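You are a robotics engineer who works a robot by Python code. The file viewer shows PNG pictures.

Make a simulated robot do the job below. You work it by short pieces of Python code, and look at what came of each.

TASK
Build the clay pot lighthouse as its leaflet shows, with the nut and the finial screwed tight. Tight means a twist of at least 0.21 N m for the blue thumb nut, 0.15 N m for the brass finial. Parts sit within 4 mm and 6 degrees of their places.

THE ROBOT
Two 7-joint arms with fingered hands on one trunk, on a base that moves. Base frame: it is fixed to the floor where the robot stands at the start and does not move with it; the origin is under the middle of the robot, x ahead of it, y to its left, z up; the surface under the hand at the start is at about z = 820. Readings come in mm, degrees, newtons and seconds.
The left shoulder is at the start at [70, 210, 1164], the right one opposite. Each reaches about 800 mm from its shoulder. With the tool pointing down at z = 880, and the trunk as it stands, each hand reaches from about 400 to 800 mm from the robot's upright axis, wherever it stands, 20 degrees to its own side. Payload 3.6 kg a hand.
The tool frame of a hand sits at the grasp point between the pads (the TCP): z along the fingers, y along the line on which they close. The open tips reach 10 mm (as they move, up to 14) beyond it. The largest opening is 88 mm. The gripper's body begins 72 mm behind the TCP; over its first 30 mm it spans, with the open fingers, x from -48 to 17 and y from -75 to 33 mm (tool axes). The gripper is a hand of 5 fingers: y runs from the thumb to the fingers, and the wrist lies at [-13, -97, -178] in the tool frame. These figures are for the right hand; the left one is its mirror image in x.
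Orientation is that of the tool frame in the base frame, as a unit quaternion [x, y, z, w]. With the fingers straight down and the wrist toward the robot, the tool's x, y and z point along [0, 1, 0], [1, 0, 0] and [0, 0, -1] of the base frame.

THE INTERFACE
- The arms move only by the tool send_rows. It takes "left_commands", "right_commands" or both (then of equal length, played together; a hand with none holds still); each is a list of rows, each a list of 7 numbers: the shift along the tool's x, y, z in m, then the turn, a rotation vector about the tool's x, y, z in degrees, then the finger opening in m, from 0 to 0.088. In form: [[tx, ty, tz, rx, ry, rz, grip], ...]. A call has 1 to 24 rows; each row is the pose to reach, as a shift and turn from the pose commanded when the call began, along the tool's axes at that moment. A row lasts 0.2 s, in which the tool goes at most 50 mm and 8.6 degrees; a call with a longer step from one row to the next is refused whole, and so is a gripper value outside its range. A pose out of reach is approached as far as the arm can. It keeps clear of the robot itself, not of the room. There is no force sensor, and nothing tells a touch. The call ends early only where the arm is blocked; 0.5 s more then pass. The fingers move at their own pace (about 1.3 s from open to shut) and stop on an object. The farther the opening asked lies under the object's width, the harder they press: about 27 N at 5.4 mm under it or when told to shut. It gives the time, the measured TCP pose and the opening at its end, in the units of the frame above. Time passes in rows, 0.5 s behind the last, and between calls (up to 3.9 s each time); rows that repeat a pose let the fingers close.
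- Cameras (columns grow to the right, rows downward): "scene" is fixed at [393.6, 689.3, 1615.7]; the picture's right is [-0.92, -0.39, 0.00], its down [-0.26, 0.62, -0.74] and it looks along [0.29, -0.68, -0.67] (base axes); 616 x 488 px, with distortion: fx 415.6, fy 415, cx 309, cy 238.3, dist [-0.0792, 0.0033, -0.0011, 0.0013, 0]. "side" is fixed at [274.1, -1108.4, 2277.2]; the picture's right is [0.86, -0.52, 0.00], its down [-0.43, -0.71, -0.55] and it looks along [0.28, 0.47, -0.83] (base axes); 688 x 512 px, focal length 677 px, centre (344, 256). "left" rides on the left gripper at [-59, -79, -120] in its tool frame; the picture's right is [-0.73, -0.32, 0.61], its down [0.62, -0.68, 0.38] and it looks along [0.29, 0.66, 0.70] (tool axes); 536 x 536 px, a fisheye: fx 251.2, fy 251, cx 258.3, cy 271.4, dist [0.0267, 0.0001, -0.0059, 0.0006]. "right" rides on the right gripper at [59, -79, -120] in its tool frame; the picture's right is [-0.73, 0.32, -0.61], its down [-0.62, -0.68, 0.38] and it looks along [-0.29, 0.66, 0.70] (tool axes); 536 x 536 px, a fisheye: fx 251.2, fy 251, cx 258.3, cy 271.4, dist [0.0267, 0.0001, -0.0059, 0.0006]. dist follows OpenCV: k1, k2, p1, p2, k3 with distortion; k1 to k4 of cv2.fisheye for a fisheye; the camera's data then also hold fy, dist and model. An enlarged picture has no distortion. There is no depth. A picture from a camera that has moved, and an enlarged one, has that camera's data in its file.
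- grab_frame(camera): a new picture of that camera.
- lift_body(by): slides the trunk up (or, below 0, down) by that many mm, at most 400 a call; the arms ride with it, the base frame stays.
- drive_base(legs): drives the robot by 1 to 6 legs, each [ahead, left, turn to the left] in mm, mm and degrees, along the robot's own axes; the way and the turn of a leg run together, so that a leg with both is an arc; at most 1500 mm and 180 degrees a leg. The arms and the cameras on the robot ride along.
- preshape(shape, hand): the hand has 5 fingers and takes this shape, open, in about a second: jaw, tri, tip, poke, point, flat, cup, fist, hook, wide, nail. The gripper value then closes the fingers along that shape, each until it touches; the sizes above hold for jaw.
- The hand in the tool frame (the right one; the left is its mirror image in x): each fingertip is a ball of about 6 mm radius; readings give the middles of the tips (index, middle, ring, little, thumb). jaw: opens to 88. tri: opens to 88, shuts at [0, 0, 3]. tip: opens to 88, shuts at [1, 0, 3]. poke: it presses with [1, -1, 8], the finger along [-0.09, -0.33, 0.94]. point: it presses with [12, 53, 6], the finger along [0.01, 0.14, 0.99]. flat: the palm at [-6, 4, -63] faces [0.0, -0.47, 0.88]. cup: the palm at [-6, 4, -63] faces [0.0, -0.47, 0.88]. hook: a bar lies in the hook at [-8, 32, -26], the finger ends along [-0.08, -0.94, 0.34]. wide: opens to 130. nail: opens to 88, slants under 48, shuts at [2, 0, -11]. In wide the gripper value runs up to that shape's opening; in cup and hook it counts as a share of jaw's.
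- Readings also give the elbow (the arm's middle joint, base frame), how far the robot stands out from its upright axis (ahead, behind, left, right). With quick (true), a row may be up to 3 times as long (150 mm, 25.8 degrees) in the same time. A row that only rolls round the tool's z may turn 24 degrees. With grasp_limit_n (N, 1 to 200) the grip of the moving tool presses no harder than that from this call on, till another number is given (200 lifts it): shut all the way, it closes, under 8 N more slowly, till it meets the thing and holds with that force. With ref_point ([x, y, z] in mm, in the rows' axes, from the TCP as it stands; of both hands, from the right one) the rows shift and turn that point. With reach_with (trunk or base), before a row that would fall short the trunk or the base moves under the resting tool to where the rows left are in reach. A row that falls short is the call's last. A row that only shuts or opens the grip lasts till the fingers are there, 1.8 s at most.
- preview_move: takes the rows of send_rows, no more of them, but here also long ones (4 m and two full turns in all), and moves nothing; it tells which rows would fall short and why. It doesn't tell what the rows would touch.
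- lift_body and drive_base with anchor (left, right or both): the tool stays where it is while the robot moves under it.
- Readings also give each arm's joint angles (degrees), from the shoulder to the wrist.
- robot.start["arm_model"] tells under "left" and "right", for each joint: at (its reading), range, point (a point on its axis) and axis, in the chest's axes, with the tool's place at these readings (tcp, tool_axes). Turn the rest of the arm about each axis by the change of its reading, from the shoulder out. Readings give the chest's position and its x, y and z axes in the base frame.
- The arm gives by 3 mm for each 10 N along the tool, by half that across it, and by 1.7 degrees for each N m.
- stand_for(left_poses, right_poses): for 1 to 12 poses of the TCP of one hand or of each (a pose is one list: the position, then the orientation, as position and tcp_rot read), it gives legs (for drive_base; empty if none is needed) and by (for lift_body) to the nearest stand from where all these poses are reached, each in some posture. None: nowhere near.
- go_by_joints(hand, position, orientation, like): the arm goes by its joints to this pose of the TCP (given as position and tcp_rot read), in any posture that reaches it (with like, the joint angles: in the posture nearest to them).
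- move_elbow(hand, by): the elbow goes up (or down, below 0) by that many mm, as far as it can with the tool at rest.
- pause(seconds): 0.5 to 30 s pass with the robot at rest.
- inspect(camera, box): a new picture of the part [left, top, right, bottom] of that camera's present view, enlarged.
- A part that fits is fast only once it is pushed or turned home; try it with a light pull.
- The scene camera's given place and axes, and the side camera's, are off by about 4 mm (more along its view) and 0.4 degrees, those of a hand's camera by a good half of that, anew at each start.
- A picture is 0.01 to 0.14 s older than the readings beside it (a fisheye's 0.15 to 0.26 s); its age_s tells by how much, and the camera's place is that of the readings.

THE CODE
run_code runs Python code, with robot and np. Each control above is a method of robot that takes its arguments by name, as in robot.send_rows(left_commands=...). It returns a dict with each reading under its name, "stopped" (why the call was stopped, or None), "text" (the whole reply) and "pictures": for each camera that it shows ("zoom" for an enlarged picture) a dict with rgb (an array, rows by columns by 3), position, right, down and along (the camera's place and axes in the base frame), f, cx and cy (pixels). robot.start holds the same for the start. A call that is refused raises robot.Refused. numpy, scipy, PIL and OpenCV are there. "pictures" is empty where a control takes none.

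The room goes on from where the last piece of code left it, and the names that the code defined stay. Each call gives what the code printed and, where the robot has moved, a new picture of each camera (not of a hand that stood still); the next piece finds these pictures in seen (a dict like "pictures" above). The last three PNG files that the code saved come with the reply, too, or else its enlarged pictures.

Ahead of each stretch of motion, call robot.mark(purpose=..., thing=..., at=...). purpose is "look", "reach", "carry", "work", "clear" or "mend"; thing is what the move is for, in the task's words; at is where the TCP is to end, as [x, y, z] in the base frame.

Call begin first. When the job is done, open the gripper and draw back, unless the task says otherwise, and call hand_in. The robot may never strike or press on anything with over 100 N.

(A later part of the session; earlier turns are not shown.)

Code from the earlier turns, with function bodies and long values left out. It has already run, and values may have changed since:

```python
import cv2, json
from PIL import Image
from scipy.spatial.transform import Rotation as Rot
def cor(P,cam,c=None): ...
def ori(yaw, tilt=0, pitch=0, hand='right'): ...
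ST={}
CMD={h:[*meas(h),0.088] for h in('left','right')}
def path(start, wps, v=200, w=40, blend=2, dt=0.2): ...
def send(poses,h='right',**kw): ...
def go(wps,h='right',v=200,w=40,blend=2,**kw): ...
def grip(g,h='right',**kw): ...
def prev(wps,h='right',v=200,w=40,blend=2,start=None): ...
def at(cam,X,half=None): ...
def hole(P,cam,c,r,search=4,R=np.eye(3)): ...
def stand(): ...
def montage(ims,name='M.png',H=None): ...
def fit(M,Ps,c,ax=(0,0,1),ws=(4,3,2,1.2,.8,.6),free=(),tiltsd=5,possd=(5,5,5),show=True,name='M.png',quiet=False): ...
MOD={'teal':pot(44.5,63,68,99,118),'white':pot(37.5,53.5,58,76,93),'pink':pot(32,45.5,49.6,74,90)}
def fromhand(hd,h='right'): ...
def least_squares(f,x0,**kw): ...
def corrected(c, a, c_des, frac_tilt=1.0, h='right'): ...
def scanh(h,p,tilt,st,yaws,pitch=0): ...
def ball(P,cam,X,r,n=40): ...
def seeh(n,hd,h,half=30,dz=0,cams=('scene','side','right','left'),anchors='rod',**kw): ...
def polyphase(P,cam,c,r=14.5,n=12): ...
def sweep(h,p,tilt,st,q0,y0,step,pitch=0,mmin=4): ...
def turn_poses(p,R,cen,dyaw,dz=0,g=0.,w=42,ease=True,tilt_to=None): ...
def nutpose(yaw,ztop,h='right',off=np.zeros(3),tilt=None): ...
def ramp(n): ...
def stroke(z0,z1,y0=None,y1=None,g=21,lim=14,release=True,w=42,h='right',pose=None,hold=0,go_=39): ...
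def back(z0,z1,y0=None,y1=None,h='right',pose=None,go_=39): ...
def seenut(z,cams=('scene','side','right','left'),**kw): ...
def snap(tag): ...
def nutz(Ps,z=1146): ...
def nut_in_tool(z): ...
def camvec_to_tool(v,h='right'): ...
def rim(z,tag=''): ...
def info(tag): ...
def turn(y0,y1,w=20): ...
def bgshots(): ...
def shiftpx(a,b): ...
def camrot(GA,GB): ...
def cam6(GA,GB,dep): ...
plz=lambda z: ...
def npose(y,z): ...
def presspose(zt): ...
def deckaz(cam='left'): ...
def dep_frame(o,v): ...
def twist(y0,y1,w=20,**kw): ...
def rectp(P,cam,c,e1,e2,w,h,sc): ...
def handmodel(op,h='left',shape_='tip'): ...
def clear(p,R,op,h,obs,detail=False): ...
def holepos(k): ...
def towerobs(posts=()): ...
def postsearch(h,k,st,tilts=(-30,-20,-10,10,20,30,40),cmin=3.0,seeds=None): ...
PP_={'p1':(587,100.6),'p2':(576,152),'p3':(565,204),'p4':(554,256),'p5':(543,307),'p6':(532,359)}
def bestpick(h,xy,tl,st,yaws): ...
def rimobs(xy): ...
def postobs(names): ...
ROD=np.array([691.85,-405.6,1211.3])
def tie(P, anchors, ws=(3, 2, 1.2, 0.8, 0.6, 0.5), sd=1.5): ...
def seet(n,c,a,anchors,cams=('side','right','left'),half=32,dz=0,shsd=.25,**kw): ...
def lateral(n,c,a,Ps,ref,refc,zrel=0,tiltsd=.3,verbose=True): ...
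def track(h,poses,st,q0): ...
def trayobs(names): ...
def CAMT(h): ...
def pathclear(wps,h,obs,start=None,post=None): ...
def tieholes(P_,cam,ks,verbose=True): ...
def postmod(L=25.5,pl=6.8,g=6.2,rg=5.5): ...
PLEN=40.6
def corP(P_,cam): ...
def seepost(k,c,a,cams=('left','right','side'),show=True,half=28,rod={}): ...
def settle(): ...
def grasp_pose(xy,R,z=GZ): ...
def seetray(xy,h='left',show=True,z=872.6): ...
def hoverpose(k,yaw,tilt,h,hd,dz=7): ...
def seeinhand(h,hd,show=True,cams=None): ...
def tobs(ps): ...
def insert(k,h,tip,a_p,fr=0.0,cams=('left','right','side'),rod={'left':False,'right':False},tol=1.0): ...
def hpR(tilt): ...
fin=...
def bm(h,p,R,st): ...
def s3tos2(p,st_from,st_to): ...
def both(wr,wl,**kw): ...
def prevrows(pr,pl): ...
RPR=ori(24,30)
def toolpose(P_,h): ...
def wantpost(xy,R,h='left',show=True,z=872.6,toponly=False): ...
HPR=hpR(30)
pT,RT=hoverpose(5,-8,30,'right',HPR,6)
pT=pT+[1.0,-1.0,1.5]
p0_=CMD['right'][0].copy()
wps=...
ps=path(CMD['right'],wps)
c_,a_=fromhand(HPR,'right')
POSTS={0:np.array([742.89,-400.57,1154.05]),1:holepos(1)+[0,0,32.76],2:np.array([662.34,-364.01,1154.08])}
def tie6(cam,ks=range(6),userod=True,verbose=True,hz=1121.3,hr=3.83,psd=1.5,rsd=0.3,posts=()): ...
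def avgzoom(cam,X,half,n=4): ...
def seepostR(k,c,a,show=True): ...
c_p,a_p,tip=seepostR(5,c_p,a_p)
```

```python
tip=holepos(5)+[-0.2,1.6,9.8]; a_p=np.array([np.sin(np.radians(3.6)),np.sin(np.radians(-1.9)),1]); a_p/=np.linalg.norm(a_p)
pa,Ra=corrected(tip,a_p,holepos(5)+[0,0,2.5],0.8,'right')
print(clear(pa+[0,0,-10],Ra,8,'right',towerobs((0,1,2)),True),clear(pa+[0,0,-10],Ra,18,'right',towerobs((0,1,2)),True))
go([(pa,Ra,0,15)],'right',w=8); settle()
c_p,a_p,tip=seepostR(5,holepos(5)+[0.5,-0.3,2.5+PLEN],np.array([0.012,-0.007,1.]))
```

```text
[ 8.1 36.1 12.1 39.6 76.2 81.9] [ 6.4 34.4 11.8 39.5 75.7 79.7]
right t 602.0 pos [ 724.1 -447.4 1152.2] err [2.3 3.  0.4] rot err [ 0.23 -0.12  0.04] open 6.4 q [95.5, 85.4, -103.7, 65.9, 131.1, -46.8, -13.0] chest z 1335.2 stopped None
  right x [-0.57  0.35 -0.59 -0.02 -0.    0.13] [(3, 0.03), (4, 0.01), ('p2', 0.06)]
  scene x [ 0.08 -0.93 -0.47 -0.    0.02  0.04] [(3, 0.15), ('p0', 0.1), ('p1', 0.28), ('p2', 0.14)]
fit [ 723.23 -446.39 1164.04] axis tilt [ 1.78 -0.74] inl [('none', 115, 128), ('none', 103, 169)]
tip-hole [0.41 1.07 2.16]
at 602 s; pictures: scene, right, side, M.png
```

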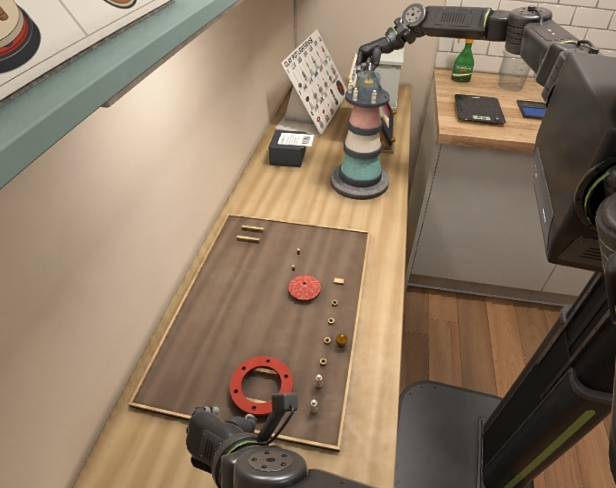

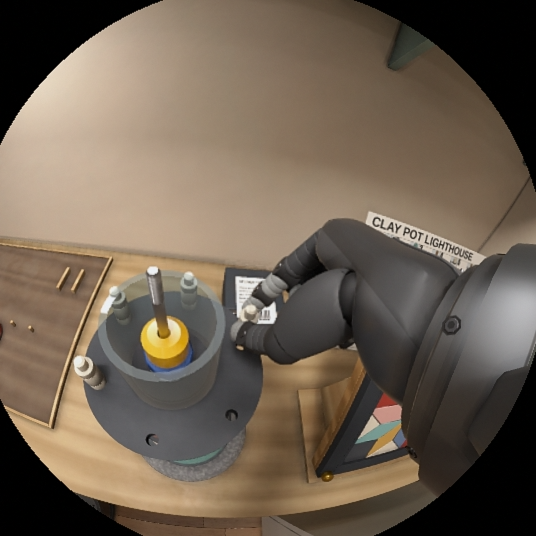

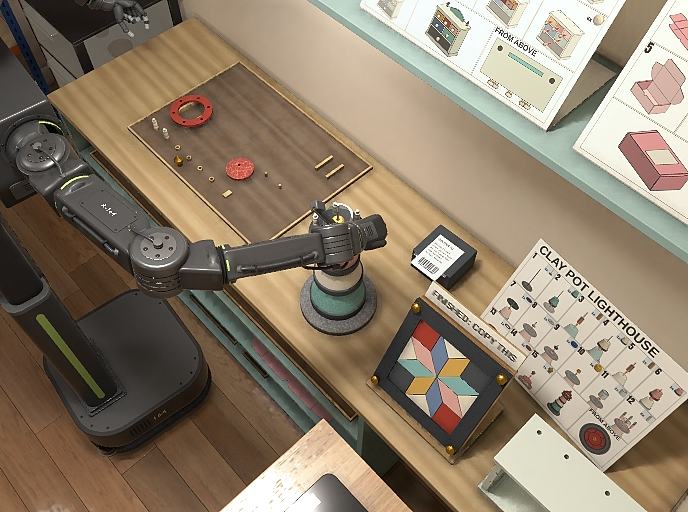

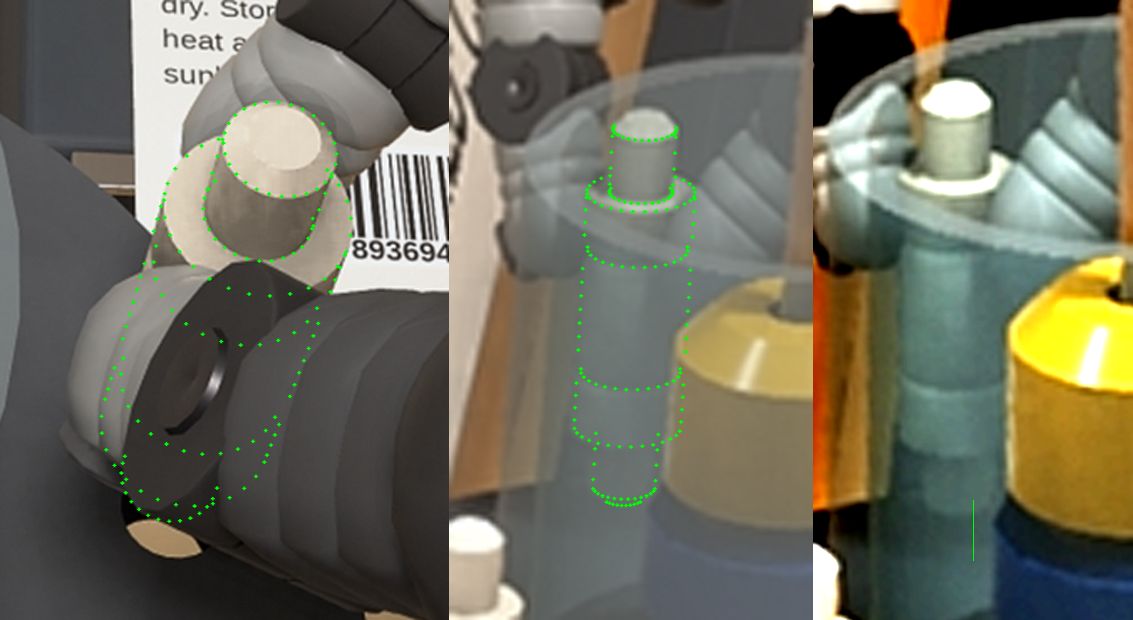

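```python
p0_,R0_=CMD['right'][0].copy(),CMD['right'][1].copy()
d_=np.array([-0.9,-0.9,0])
go([(p0_+d_+[0,0,-1.0],R0_,0,5),(p0_+d_+[0,0,-5.5],R0_,0,6)],'right'); settle()
c_p,a_p,tip=seepostR(5,holepos(5)+[0.3,0,-3.3+PLEN],np.array([0.01,0,1.]))
```

```text
right t 604.2 pos [ 721.7 -449.7 1149.2] err [0.8 1.6 2.9] rot err [ 0.28 -0.18 -0.05] open 6.3 q [94.7, 85.5, -103.8, 65.7, 132.2, -46.3, -14.0] chest z 1335.2 stopped None
  right x [ 0.78 -0.63  0.19 -0.06 -0.12  0.03] [(3, 0.02), (4, 0.01), ('p2', 0.03)]
  scene x [ 0.06 -0.85 -0.43 -0.    0.03  0.04] [(3, 0.14), ('p0', 0.11), ('p1', 0.28), ('p2', 0.13)]
fit [ 721.86 -448.22 1159.43] axis tilt [ 0.1  -1.79] inl [('none', 117, 132), ('none', 94, 156)]
tip-hole [ 0.24 -0.02 -2.45]
at 605 s; pictures: scene, right, side, M.png
```

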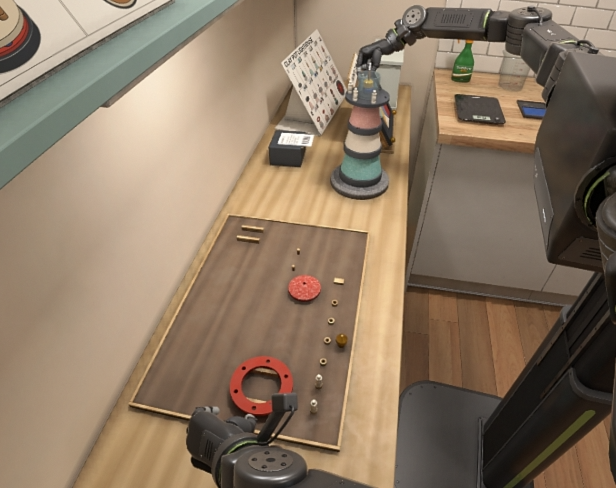

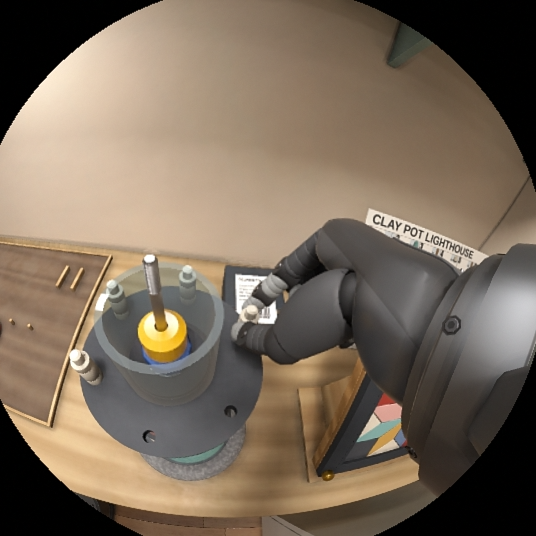

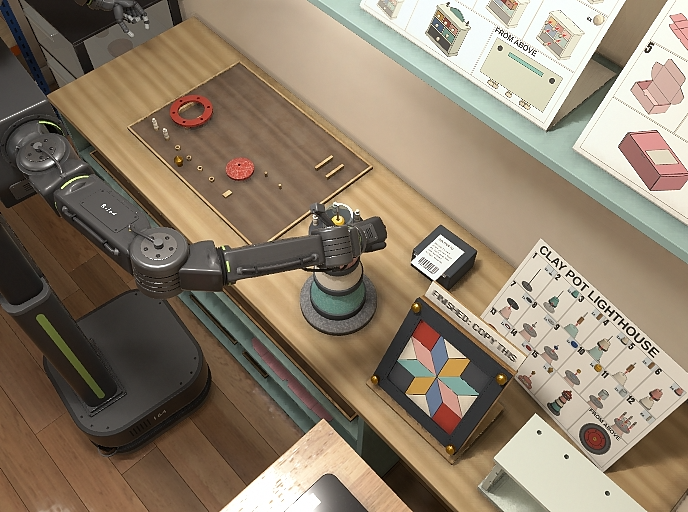

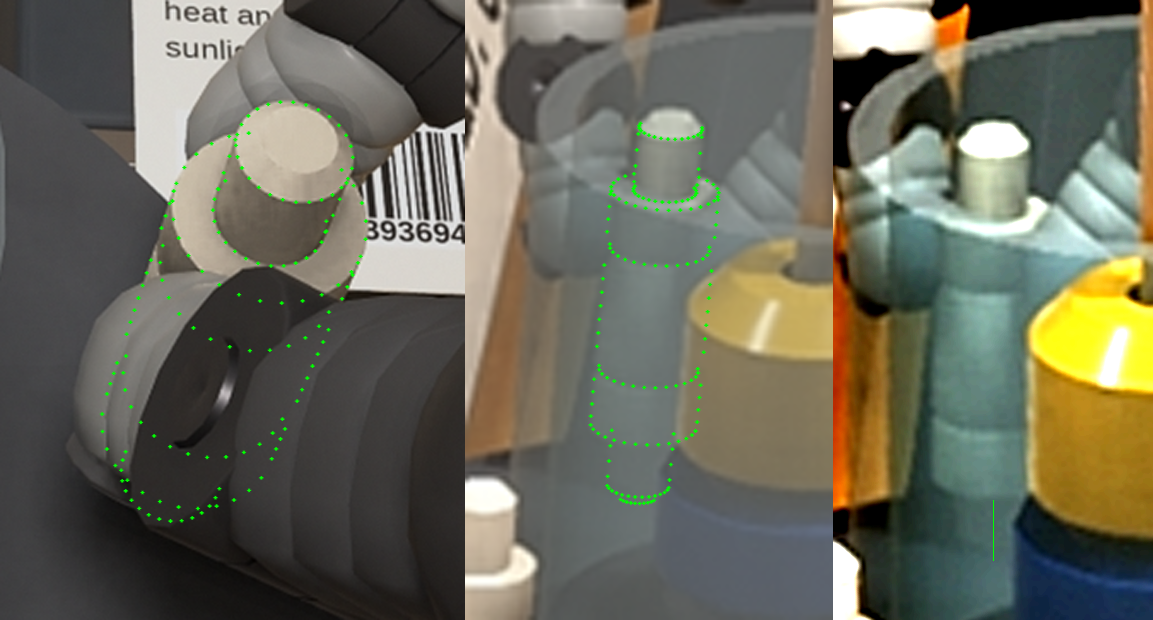

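```python
p0_,R0_=CMD['right'][0].copy(),CMD['right'][1].copy()
go([(p0_+[0,0.7,-6.2],R0_,0,10)],'right'); settle()
c_p,a_p,tip=seepostR(5,holepos(5)+[0.3,0,-7.8+PLEN],np.array([0.0,0,1.]))
```

```text
right t 606.1 pos [ 721.5 -449.5 1141.2] err [0.6 1.1 1.1] rot err [ 0.19 -0.29  0.08] open 6.4 q [93.8, 85.4, -103.9, 65.8, 133.1, -45.5, -14.8] chest z 1334.4 stopped None
  right x [-0.22  0.99 -1.69 -0.   -0.02  0.1 ] [(3, 0.04), (4, 0.01), ('p2', 0.07)]
  scene x [-0.02 -0.79 -0.48 -0.01  0.02  0.04] [(3, 0.1), (4, 0.03), ('p0', 0.11), ('p1', 0.28), ('p2', 0.13)]
fit [ 721.65 -447.11 1154.28] axis tilt [-0.59 -0.81] inl [('none', 116, 128), ('none', 96, 161)]
tip-hole [ 0.51  0.39 -7.61]
at 607 s; pictures: scene, right, side, M.png
```

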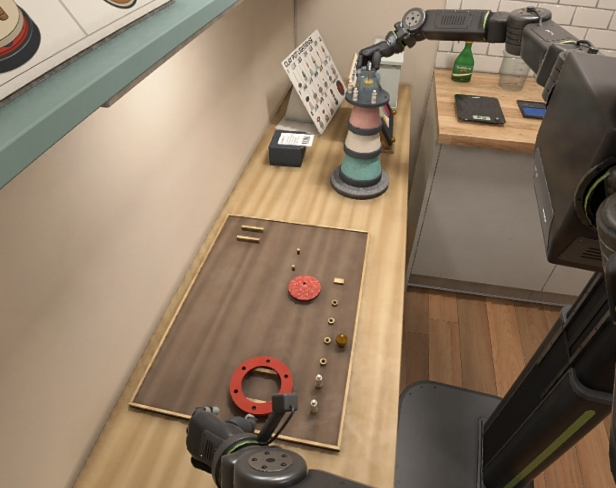

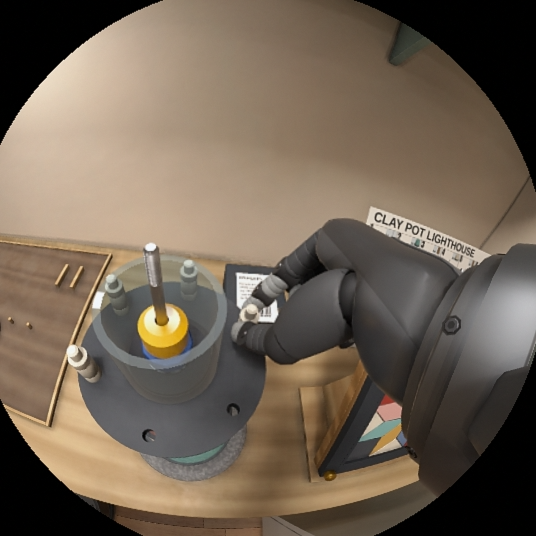

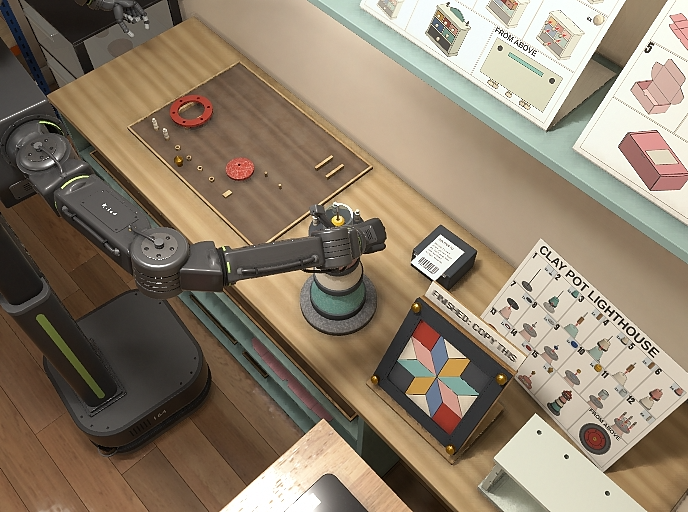

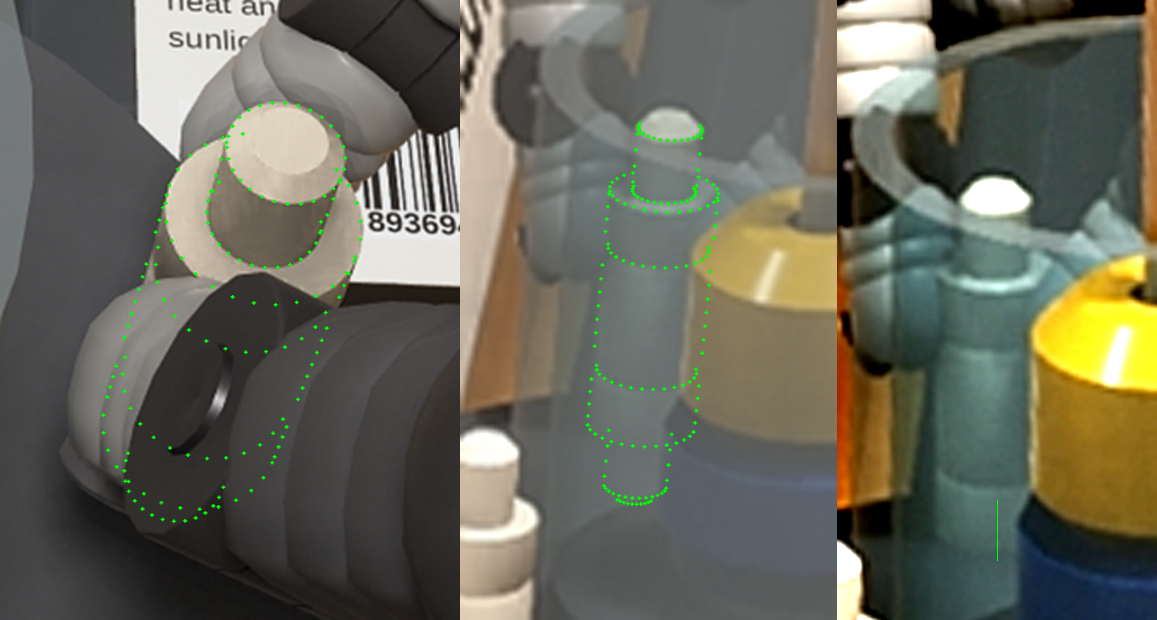

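```python
p0_,R0_=CMD['right'][0].copy(),CMD['right'][1].copy()
robot.mark(purpose='clear',thing='white post 4',at=[float(x) for x in p0_+[-10,-35,55]])
grip(18,'right')
POSTS[5]=holepos(5)+[0.1,0,32.76]
pg=grasp_pose(np.array(PP_['p5'])+[-0.5,0.6],RPR)+[0,-1.8,-2.0]
out_=np.array([np.cos(np.radians(-98)),np.sin(np.radians(-98)),0])
wps=[(p0_+out_*10+[0,0,22],R0_,18,70),(p0_+out_*32+[-8,0,52],R0_,20,170),((645,-480,1210),ori(-10,30),23,230),((590,-380,1205),ori(-6,30),23,240),((565,-20,1090),ori(14,30),23,240),(pg+[3,-25,85],RPR,23,240),(pg+[0,0,45],RPR,23,200),(pg+[0,0,19],RPR,23,110)]
print(pathclear(wps,'right',towerobs((0,1,2,5))),pathclear(wps,'right',fin+tobs(['p5','p6'])))
t_=prev(wps,'right')['text']; assert t_.startswith('every')
robot.mark(purpose='reach',thing='white post 5',at=[float(x) for x in pg])
go(wps,'right'); settle()
w_,perp,al_,c2_=wantpost(PP_['p5'],RPR,'right',toponly=True)
```

```text
right t 608.2 pos [ 720.6 -449.2 1142.3] err [-0.3  1.4  2.2] rot err [ 0.23 -0.12  0.04] open 19.4 q [93.8, 85.4, -104.0, 65.8, 133.1, -45.4, -14.8] chest z 1334.4 stopped None
(26, array([ 7.7, 35.7, 13.4, 41.3, 77.5, 56.7,  3.7])) (26, array([ 65.1,  63.9, 145.8,  36.6,  41. ,   5.9,  42. ]))
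26 rows; every row is in reach
right fingertips at the last pose, as now bent (base frame): [[558.0, 314.0, 878.0], [551.0, 280.0, 912.0], [556.0, 265.0, 910.0], [559.0, 255.0, 912.0], [529.0, 300.0, 878.0]]
right t 615.2 pos [543.1 306.4 881.1] err [-0.6  1.7  2.2] rot err [-0.14 -0.08  0.16] open 23.0 q [56.6, 0.9, -108.2, 76.0, 12.5, -36.0, 111.1] chest z 1334.4 stopped None
fit [542.04 307.83 872.6 ] axis tilt [-0. -0.] inl [('right', 47, 55)]
want [  0.59   1.24 -20.5 ] perp 0.90 along 1.04 tcp-cmd [-1.06  0.79  3.51]
at 616 s; pictures: scene, right, side, M.png
```

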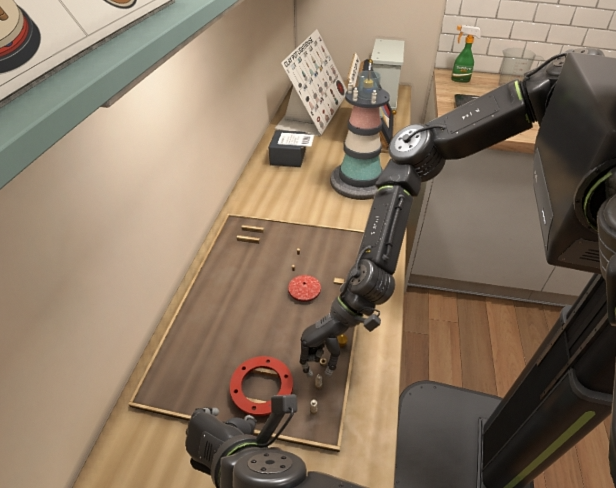

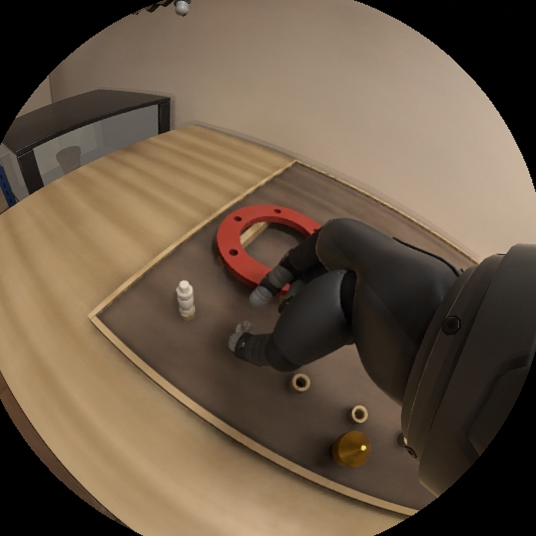

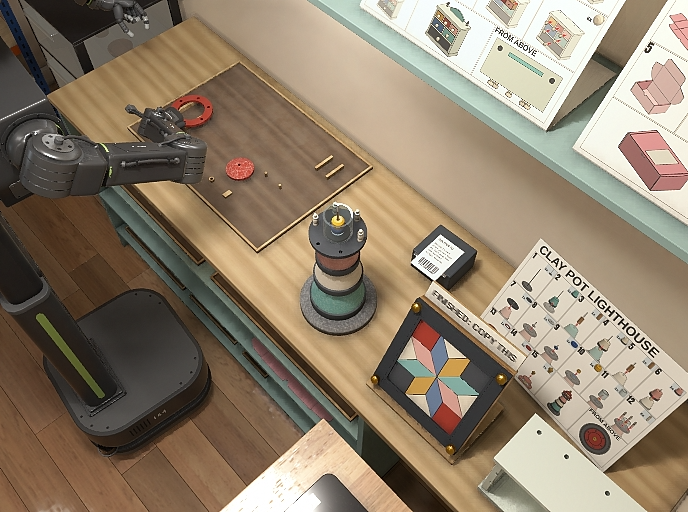

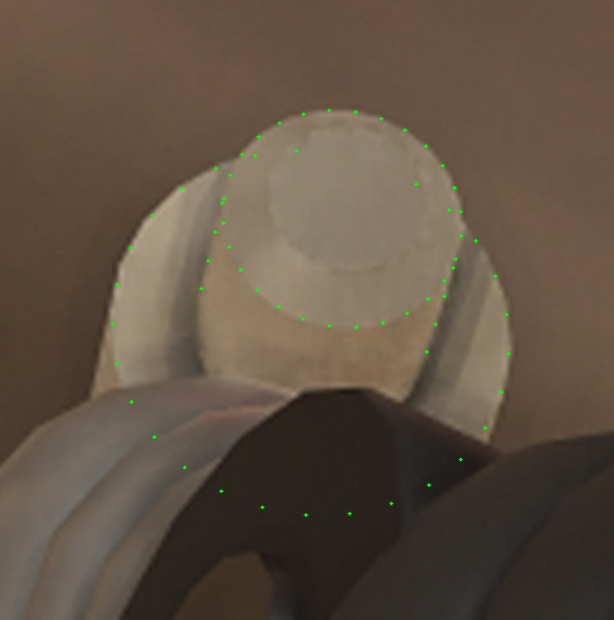

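```python
eyR=np.array([np.cos(np.radians(24)),np.sin(np.radians(24)),0])
pc_=CMD['right'][0]+w_+eyR*0.8+[0,0,0.3]
go([(pc_+[0,0,11],RPR,23,50),(pc_,RPR,21,50)],'right'); settle()
w_,perp,al_,c2_=wantpost(c2_,RPR,'right')
if abs(perp)<0.8 and -2.3<al_<1.0:
    grip(0,'right',grasp_limit_n=8); hd_=seeinhand('right',HPR)
    im1=np.array(Image.open('M.png')); P2=at('scene',c2_-[0,0,14],30); montage([im1,P2['rgb']],'M.png',H=620)
```

```text
right t 617.0 pos [545.7 308.  860.6] err [0.6 1.7 1.9] rot err [-0.05 -0.14  0.14] open 21.9 q [54.0, -0.6, -107.9, 70.5, 10.9, -32.8, 110.7] chest z 1334.4 stopped None
fit [541.57 307.76 872.6 ] axis tilt [-0.01  0.03] inl [('right', 104, 120)]
want [-2.23 -0.95  0.59] perp 0.04 along -2.43 tcp-cmd [-0.02  1.35  2.62]
at 617 s; pictures: scene, right, side, M.png
```

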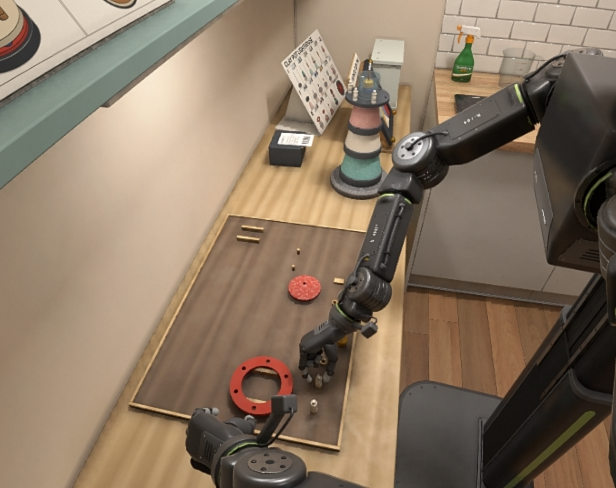

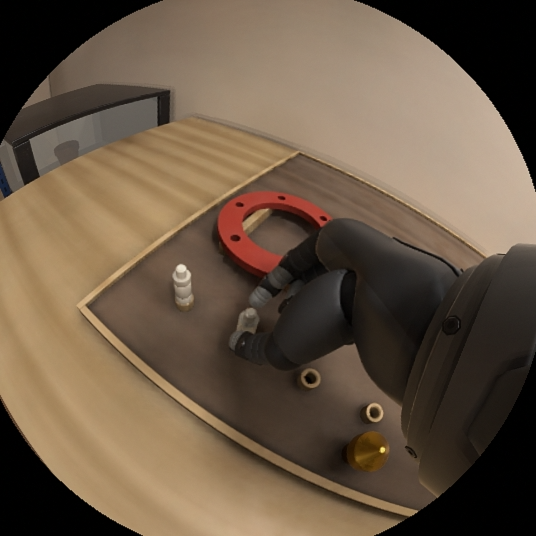

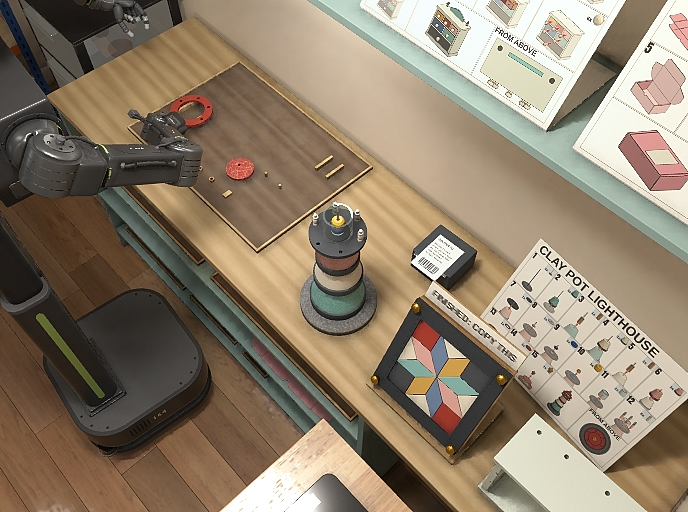

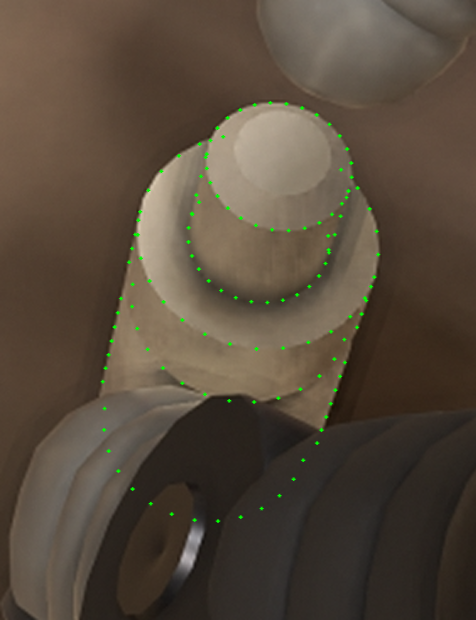

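```python
pc_=CMD['right'][0]-eyR*1.2
send([(pc_,RPR,0.0)]*6,'right',grasp_limit_n=8); settle()
hd_=seeinhand('right',HPR)
im1=np.array(Image.open('M.png')); P2=at('scene',c2_-[0,0,14],30); montage([im1,P2['rgb']],'M.png',H=620)
```

```text
right t 619.2 pos [544.9 307.7 860.3] err [0.9 1.9 1.6] rot err [-0.17 -0.06  0.07] open 7.4 q [53.8, -0.5, -107.8, 70.8, 10.6, -33.0, 110.7] chest z 1334.4 stopped None
fit [545.32 309.69 872.41] axis tilt [1.51 1.66] inl [('right', 85, 96)]
groove in tool [0.91 0.59 1.65] axis [ 0.512  0.038 -0.858]
at 620 s; pictures: scene, right, side, M.png
```

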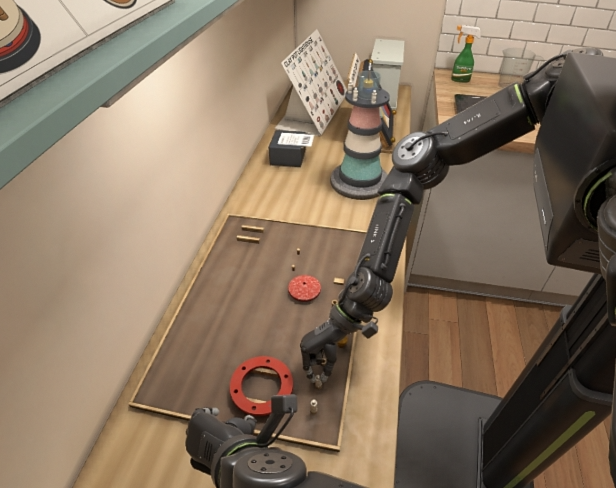

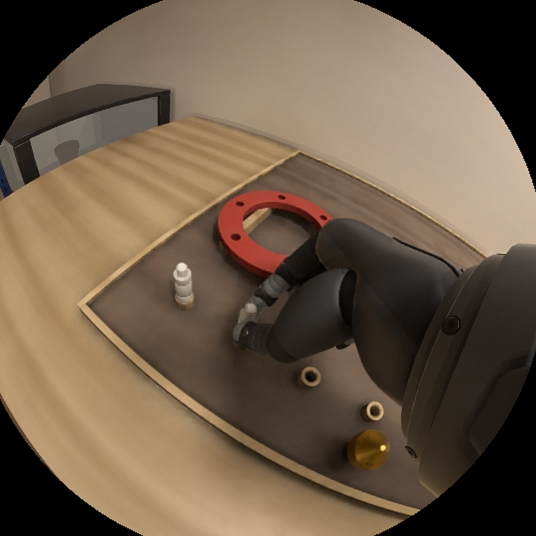

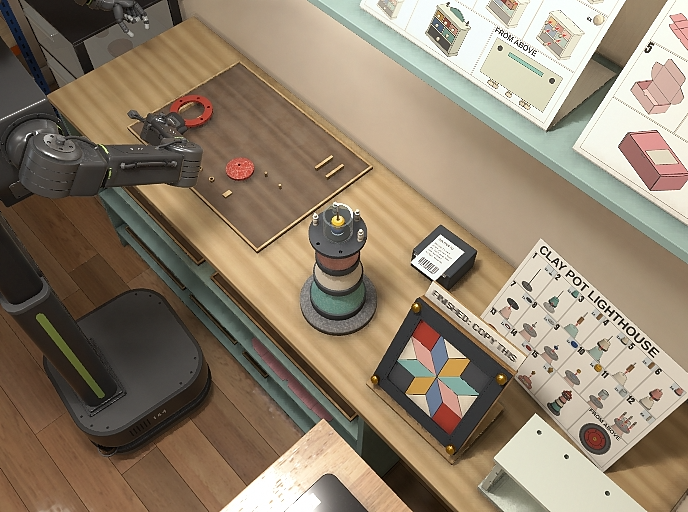

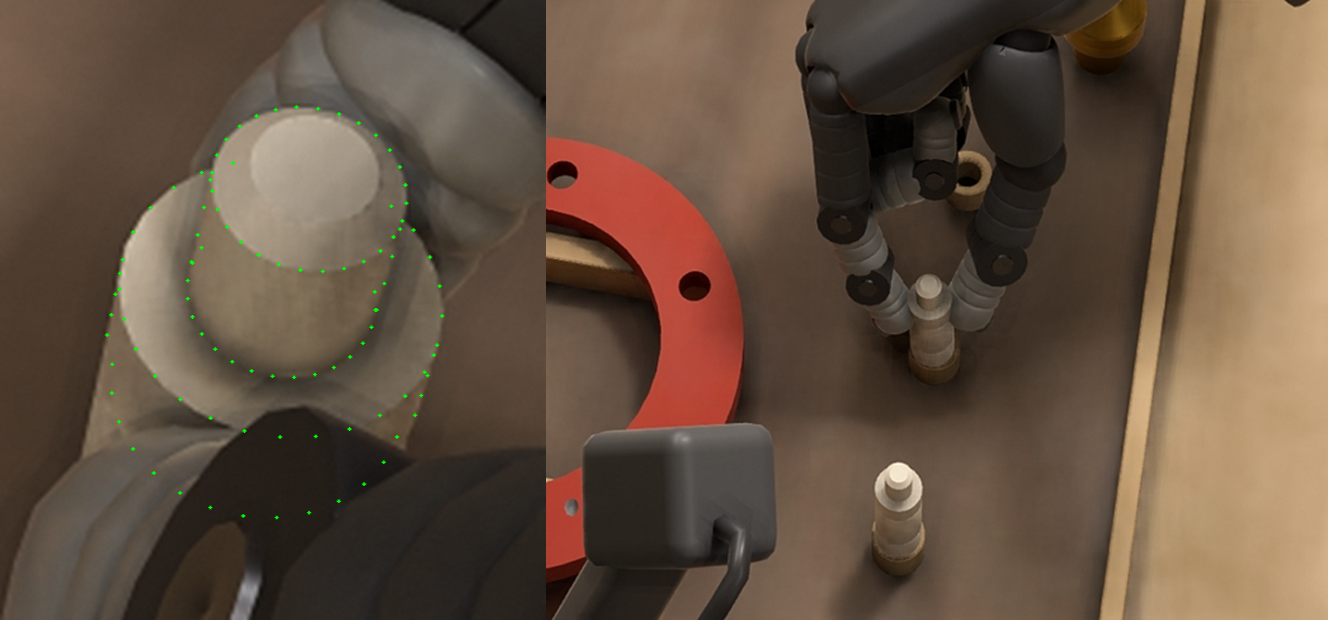

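```python
ax_=np.array([0.503,0.05,-0.863]); ax_/=np.linalg.norm(ax_)
HPR2=(np.array([0.3,-0.3,2.5])+13*ax_,ax_)
pT,RT=hoverpose(4,-25,30,'right',HPR2,6)
pT=pT+[-0.5,-1.0,-0.8]
p0_=CMD['right'][0].copy()
wps=[(p0_+[0,0,14],RPR,0,45),(p0_+[0,0,55],RPR,0,190),((565,-40,1100),ori(8,30),0,240),((600,-385,1205),ori(-20,30),0,240),(pT+[-22,-16,40],RT,0,220),(pT+[0,0,18],RT,0,110),(pT,RT,0,55)]
print(pathclear(wps,'right',towerobs((0,1,2,5))))
t_=prev(wps,'right')['text']; assert t_.startswith('every')
robot.mark(purpose='carry',thing='white post 5 to its hole in the deck',at=[float(x) for x in pT+[0,0,-14]])
go(wps,'right'); settle()
c_,a_=fromhand(HPR2,'right')
c_p,a_p,tip=seepostR(4,c_,a_)
```

```text
(26, array([15.4, 43.4, 26.6, 73.7, 91.1, 57.7, 29.7]))
26 rows; every row is in reach
right fingertips at the last pose, as now bent (base frame): [[679.0, -454.0, 1155.0], [654.0, -479.0, 1196.0], [645.0, -491.0, 1193.0], [640.0, -500.0, 1192.0], [661.0, -448.0, 1155.0]]
right t 626.4 pos [ 670.7 -452.7 1157.5] err [0.8 1.8 1.4] rot err [ 0.09 -0.    0.31] open 6.0 q [96.5, 101.1, -100.7, 89.8, 103.5, -38.4, 22.4] chest z 1332.9 stopped None
  right x [ 1.15  0.38 -0.1   0.04 -0.12  0.06] [(3, 0.01), (4, 0.01), ('p2', 0.02)]
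  scene x [ 0.07 -0.87 -0.45 -0.    0.02  0.04] [(3, 0.14), ('p0', 0.1), ('p1', 0.28), ('p2', 0.14)]
fit [ 672.51 -451.32 1169.04] axis tilt [0.35 0.37] inl [('none', 124, 134), ('none', 118, 164)]
tip-hole [1.36 0.41 7.14]
at 627 s; pictures: scene, right, side, M.png
```

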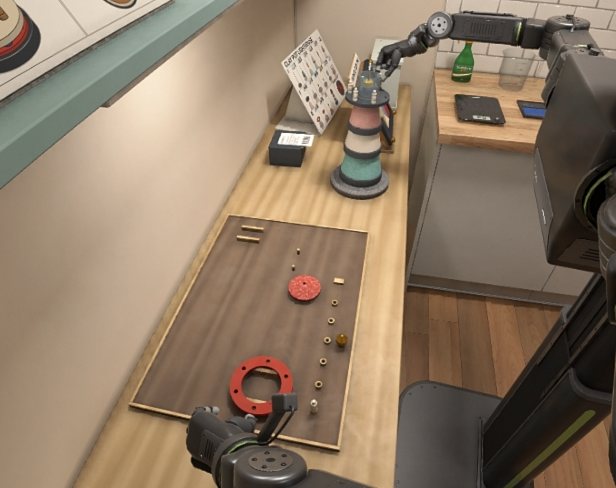

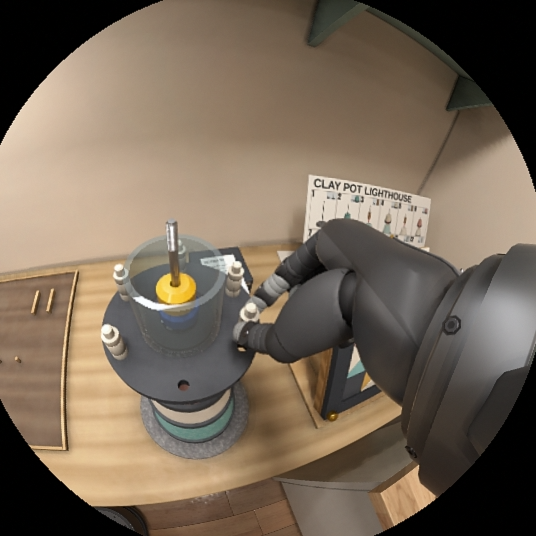

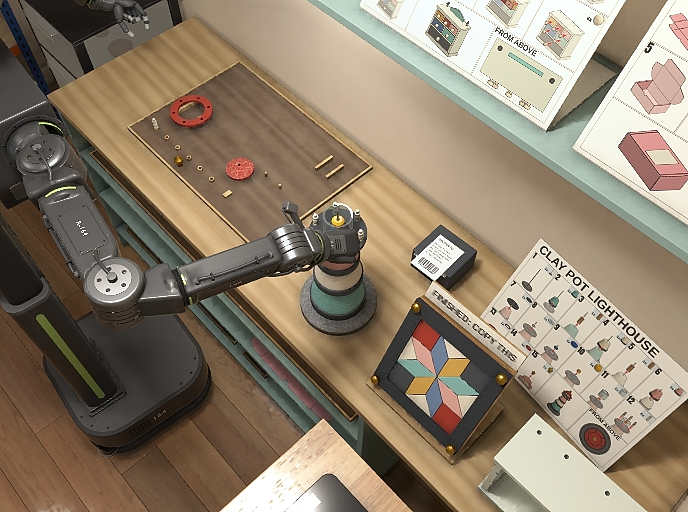

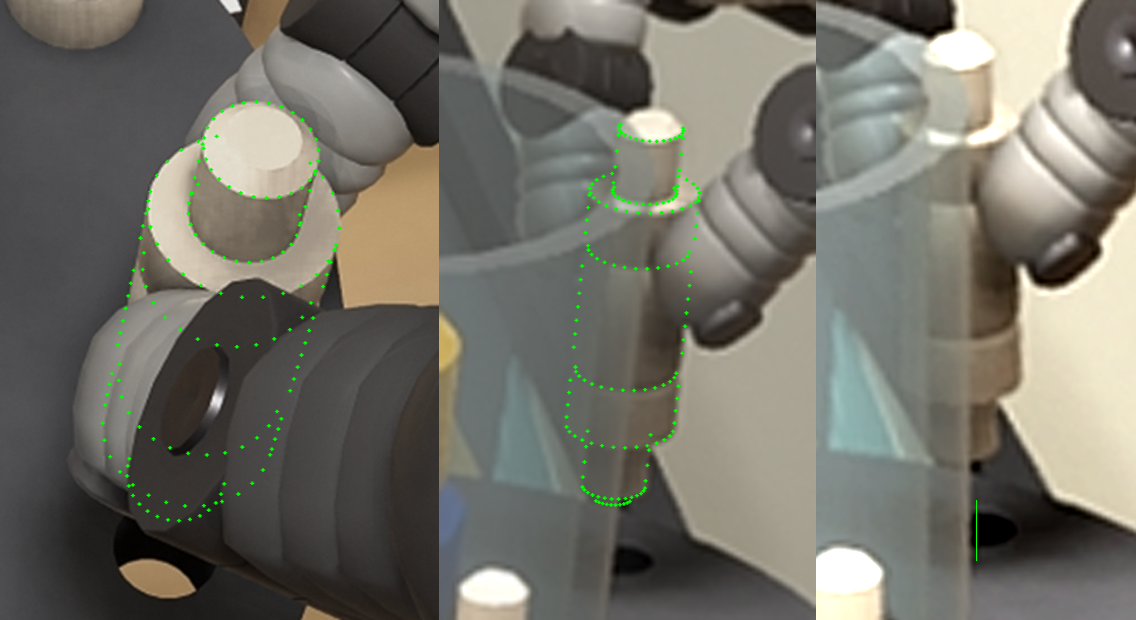

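```python
def insertR(k,tip,a_p,fr=0.0,tol=1.1):
    h='right'
    pa,Ra=corrected(tip,a_p,holepos(k)+[0,0,1.8],fr,h)
    go([(pa,Ra,0,12)],h,w=8); settle()
    c_p,a_p,tip=seepostR(k,holepos(k)+[0,0,2+PLEN],a_p*(1-fr)+np.array([0,0,1.])*fr)
    if np.linalg.norm((tip-holepos(k))[:2])>tol or a_p[2]<np.cos(np.radians(3)): 
        print('NOT INSERTED'); return c_p,a_p,tip
    pa,Ra=corrected(tip,a_p,holepos(k)+[0,0,0.5],0,h)
    pb,Rb=corrected(tip,a_p,holepos(k)+[0,0,-8.8],0,h)
    go([(pa,Ra,0,8),(pb,Rb,0,9)],h,w=8); settle()
    return seepostR(k,holepos(k)+[0,0,-7.8+PLEN],np.array([0,0,1.]))
c_p,a_p,tip=insertR(4,tip,a_p)
```

```text
right t 628.1 pos [ 669.8 -453.8 1151.8] err [1.2 1.1 1. ] rot err [ 0.   -0.06  0.28] open 6.0 q [96.1, 101.1, -101.4, 89.8, 103.9, -37.2, 22.0] chest z 1332.9 stopped None
  right x [ 0.7   0.53 -1.06  0.   -0.04  0.06] [(3, 0.01), ('p2', 0.03)]
  scene x [ 0.08 -0.86 -0.44 -0.    0.02  0.04] [(3, 0.14), ('p0', 0.11), ('p1', 0.28), ('p2', 0.13)]
fit [ 672.1  -451.26 1163.64] axis tilt [0.99 0.46] inl [('none', 125, 135), ('none', 119, 170)]
tip-hole [0.49 0.4  1.74]
right t 630.6 pos [ 669.3 -452.8 1141.6] err [1.2 2.5 1.4] rot err [ 0.   -0.06  0.28] open 6.0 q [95.4, 101.0, -102.7, 89.6, 104.9, -35.3, 20.9] chest z 1333.0 stopped None
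  right x [ 0.5  -0.99 -0.14 -0.15 -0.06  0.06] [(3, 0.01), ('p2', 0.02)]
  scene x [ 0.06 -0.84 -0.43 -0.    0.03  0.04] [(3, 0.14), ('p0', 0.11), ('p1', 0.28), ('p2', 0.14)]
fit [ 671.18 -451.48 1154.21] axis tilt [ 0.93 -0.26] inl [('none', 123, 136), ('none', 100, 161)]
tip-hole [-0.38  0.7  -7.69]
at 631 s; pictures: scene, right, side, M.png
```

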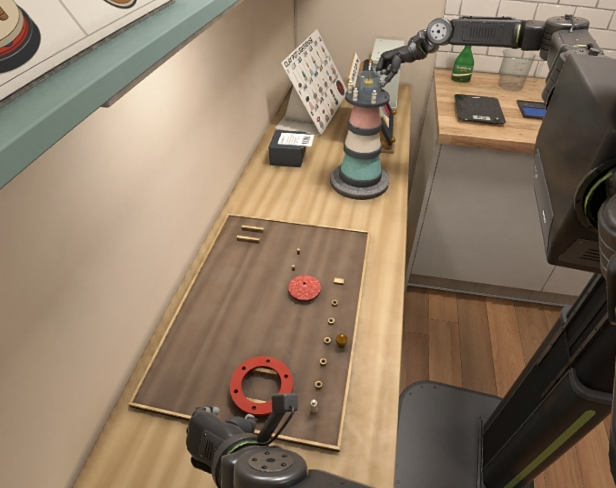

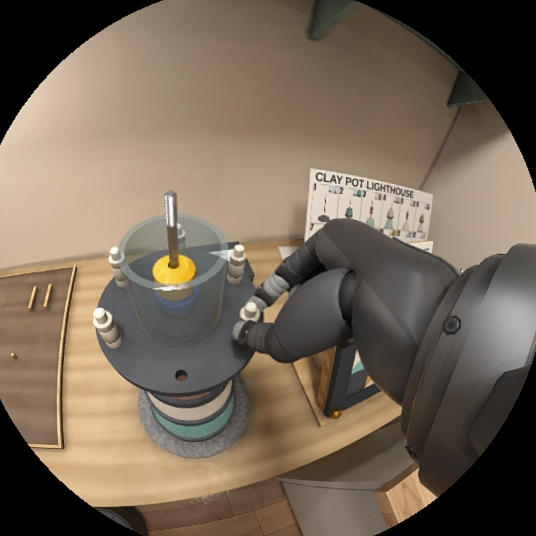

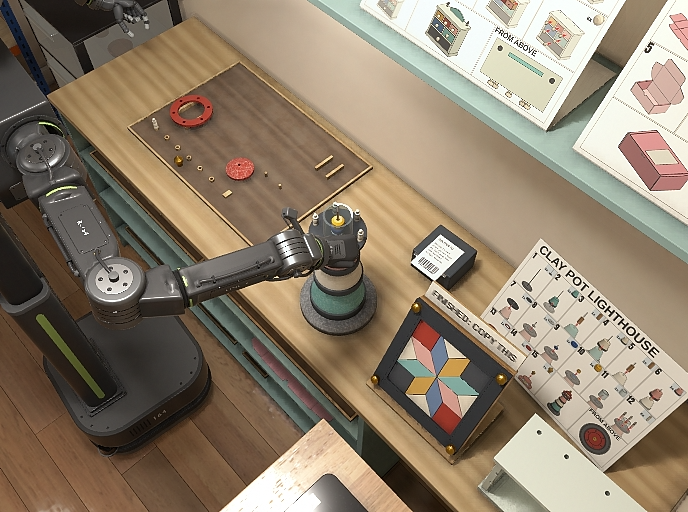

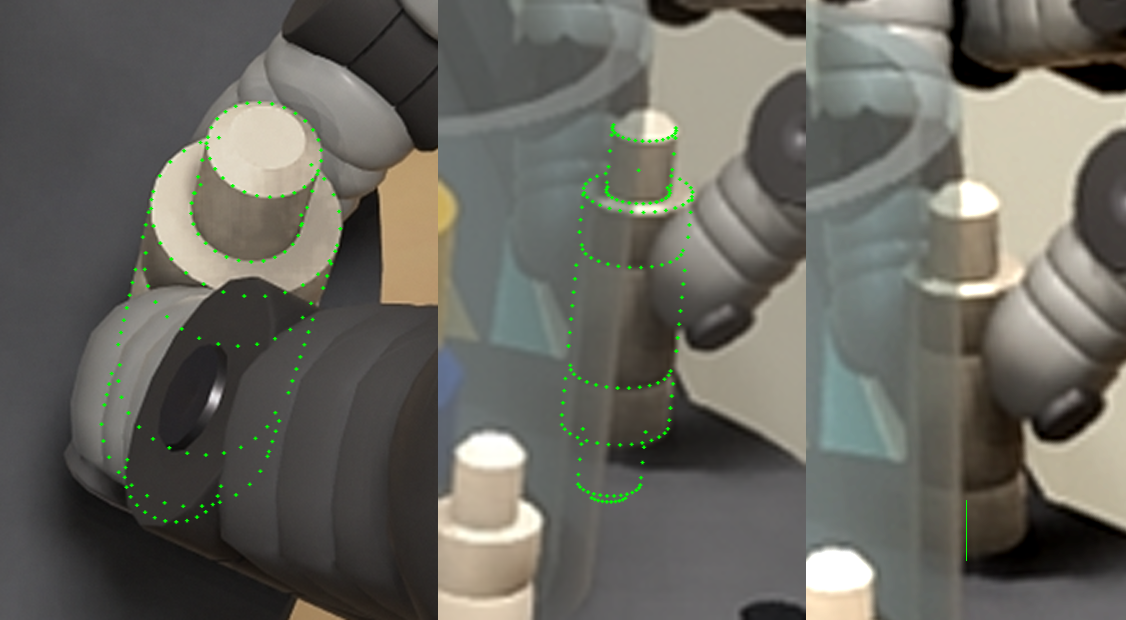

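```python
p0_,R0_=CMD['right'][0].copy(),CMD['right'][1].copy()
robot.mark(purpose='clear',thing='white post 5',at=[float(x) for x in p0_+[-20,-30,55]])
grip(21,'right')
POSTS[4]=holepos(4)+[0.2,0.3,32.76]
pg=grasp_pose(np.array(PP_['p6'])+[-1.0,0.6],RPR)+[0,-1.3,-2.3]
out_=np.array([np.cos(np.radians(-115)),np.sin(np.radians(-115)),0])
wps=[(p0_+out_*10+[0,0,22],R0_,21,70),(p0_+out_*25+[-18,0,52],R0_,23,170),((595,-380,1200),ori(-18,30),23,240),((560,0,1090),ori(12,30),23,240),(pg+[3,-25,85],RPR,23,240),(pg+[0,0,45],RPR,23,200),(pg+[0,0,19],RPR,23,110)]
print(pathclear(wps,'right',towerobs((0,1,2,4,5))),pathclear(wps,'right',fin+tobs(['p6'])))
t_=prev(wps,'right')['text']; assert t_.startswith('every')
robot.mark(purpose='reach',thing='white post 6',at=[float(x) for x in pg])
go(wps,'right'); settle()
w_,perp,al_,c2_=wantpost(PP_['p6'],RPR,'right',toponly=True)
```

```text
right t 633.0 pos [ 670.9 -453.9 1140.5] err [2.8 1.4 0.3] rot err [0.03 0.09 0.32] open 18.9 q [95.3, 101.0, -102.8, 89.6, 104.9, -35.3, 21.0] chest z 1332.9 stopped None
(26, array([20.8, 48.8, 13.4, 74.1, 92.5, 51. ,  4.3, 26.6])) (26, array([ 94.4,  89.3, 175.2,  36.2,  40.7,   5.6]))
26 rows; every row is in reach
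right fingertips at the last pose, as now bent (base frame): [[547.0, 367.0, 876.0], [539.0, 333.0, 911.0], [545.0, 318.0, 910.0], [549.0, 307.0, 910.0], [516.0, 353.0, 877.0]]
right t 639.9 pos [534.8 358.5 881.3] err [2.6 1.3 2.7] rot err [-0.23 -0.16  0.05] open 23.8 q [47.2, -7.4, -95.8, 64.9, 14.1, -37.5, 95.0] chest z 1333.0 stopped None
fit [530.   359.31 872.6 ] axis tilt [-0. -0.] inl [('right', 53, 58)]
want [ -0.36   0.1  -18.47] perp 0.24 along -0.28 tcp-cmd [-0.65  0.93  1.78]
at 640 s; pictures: scene, right, side, M.png
```

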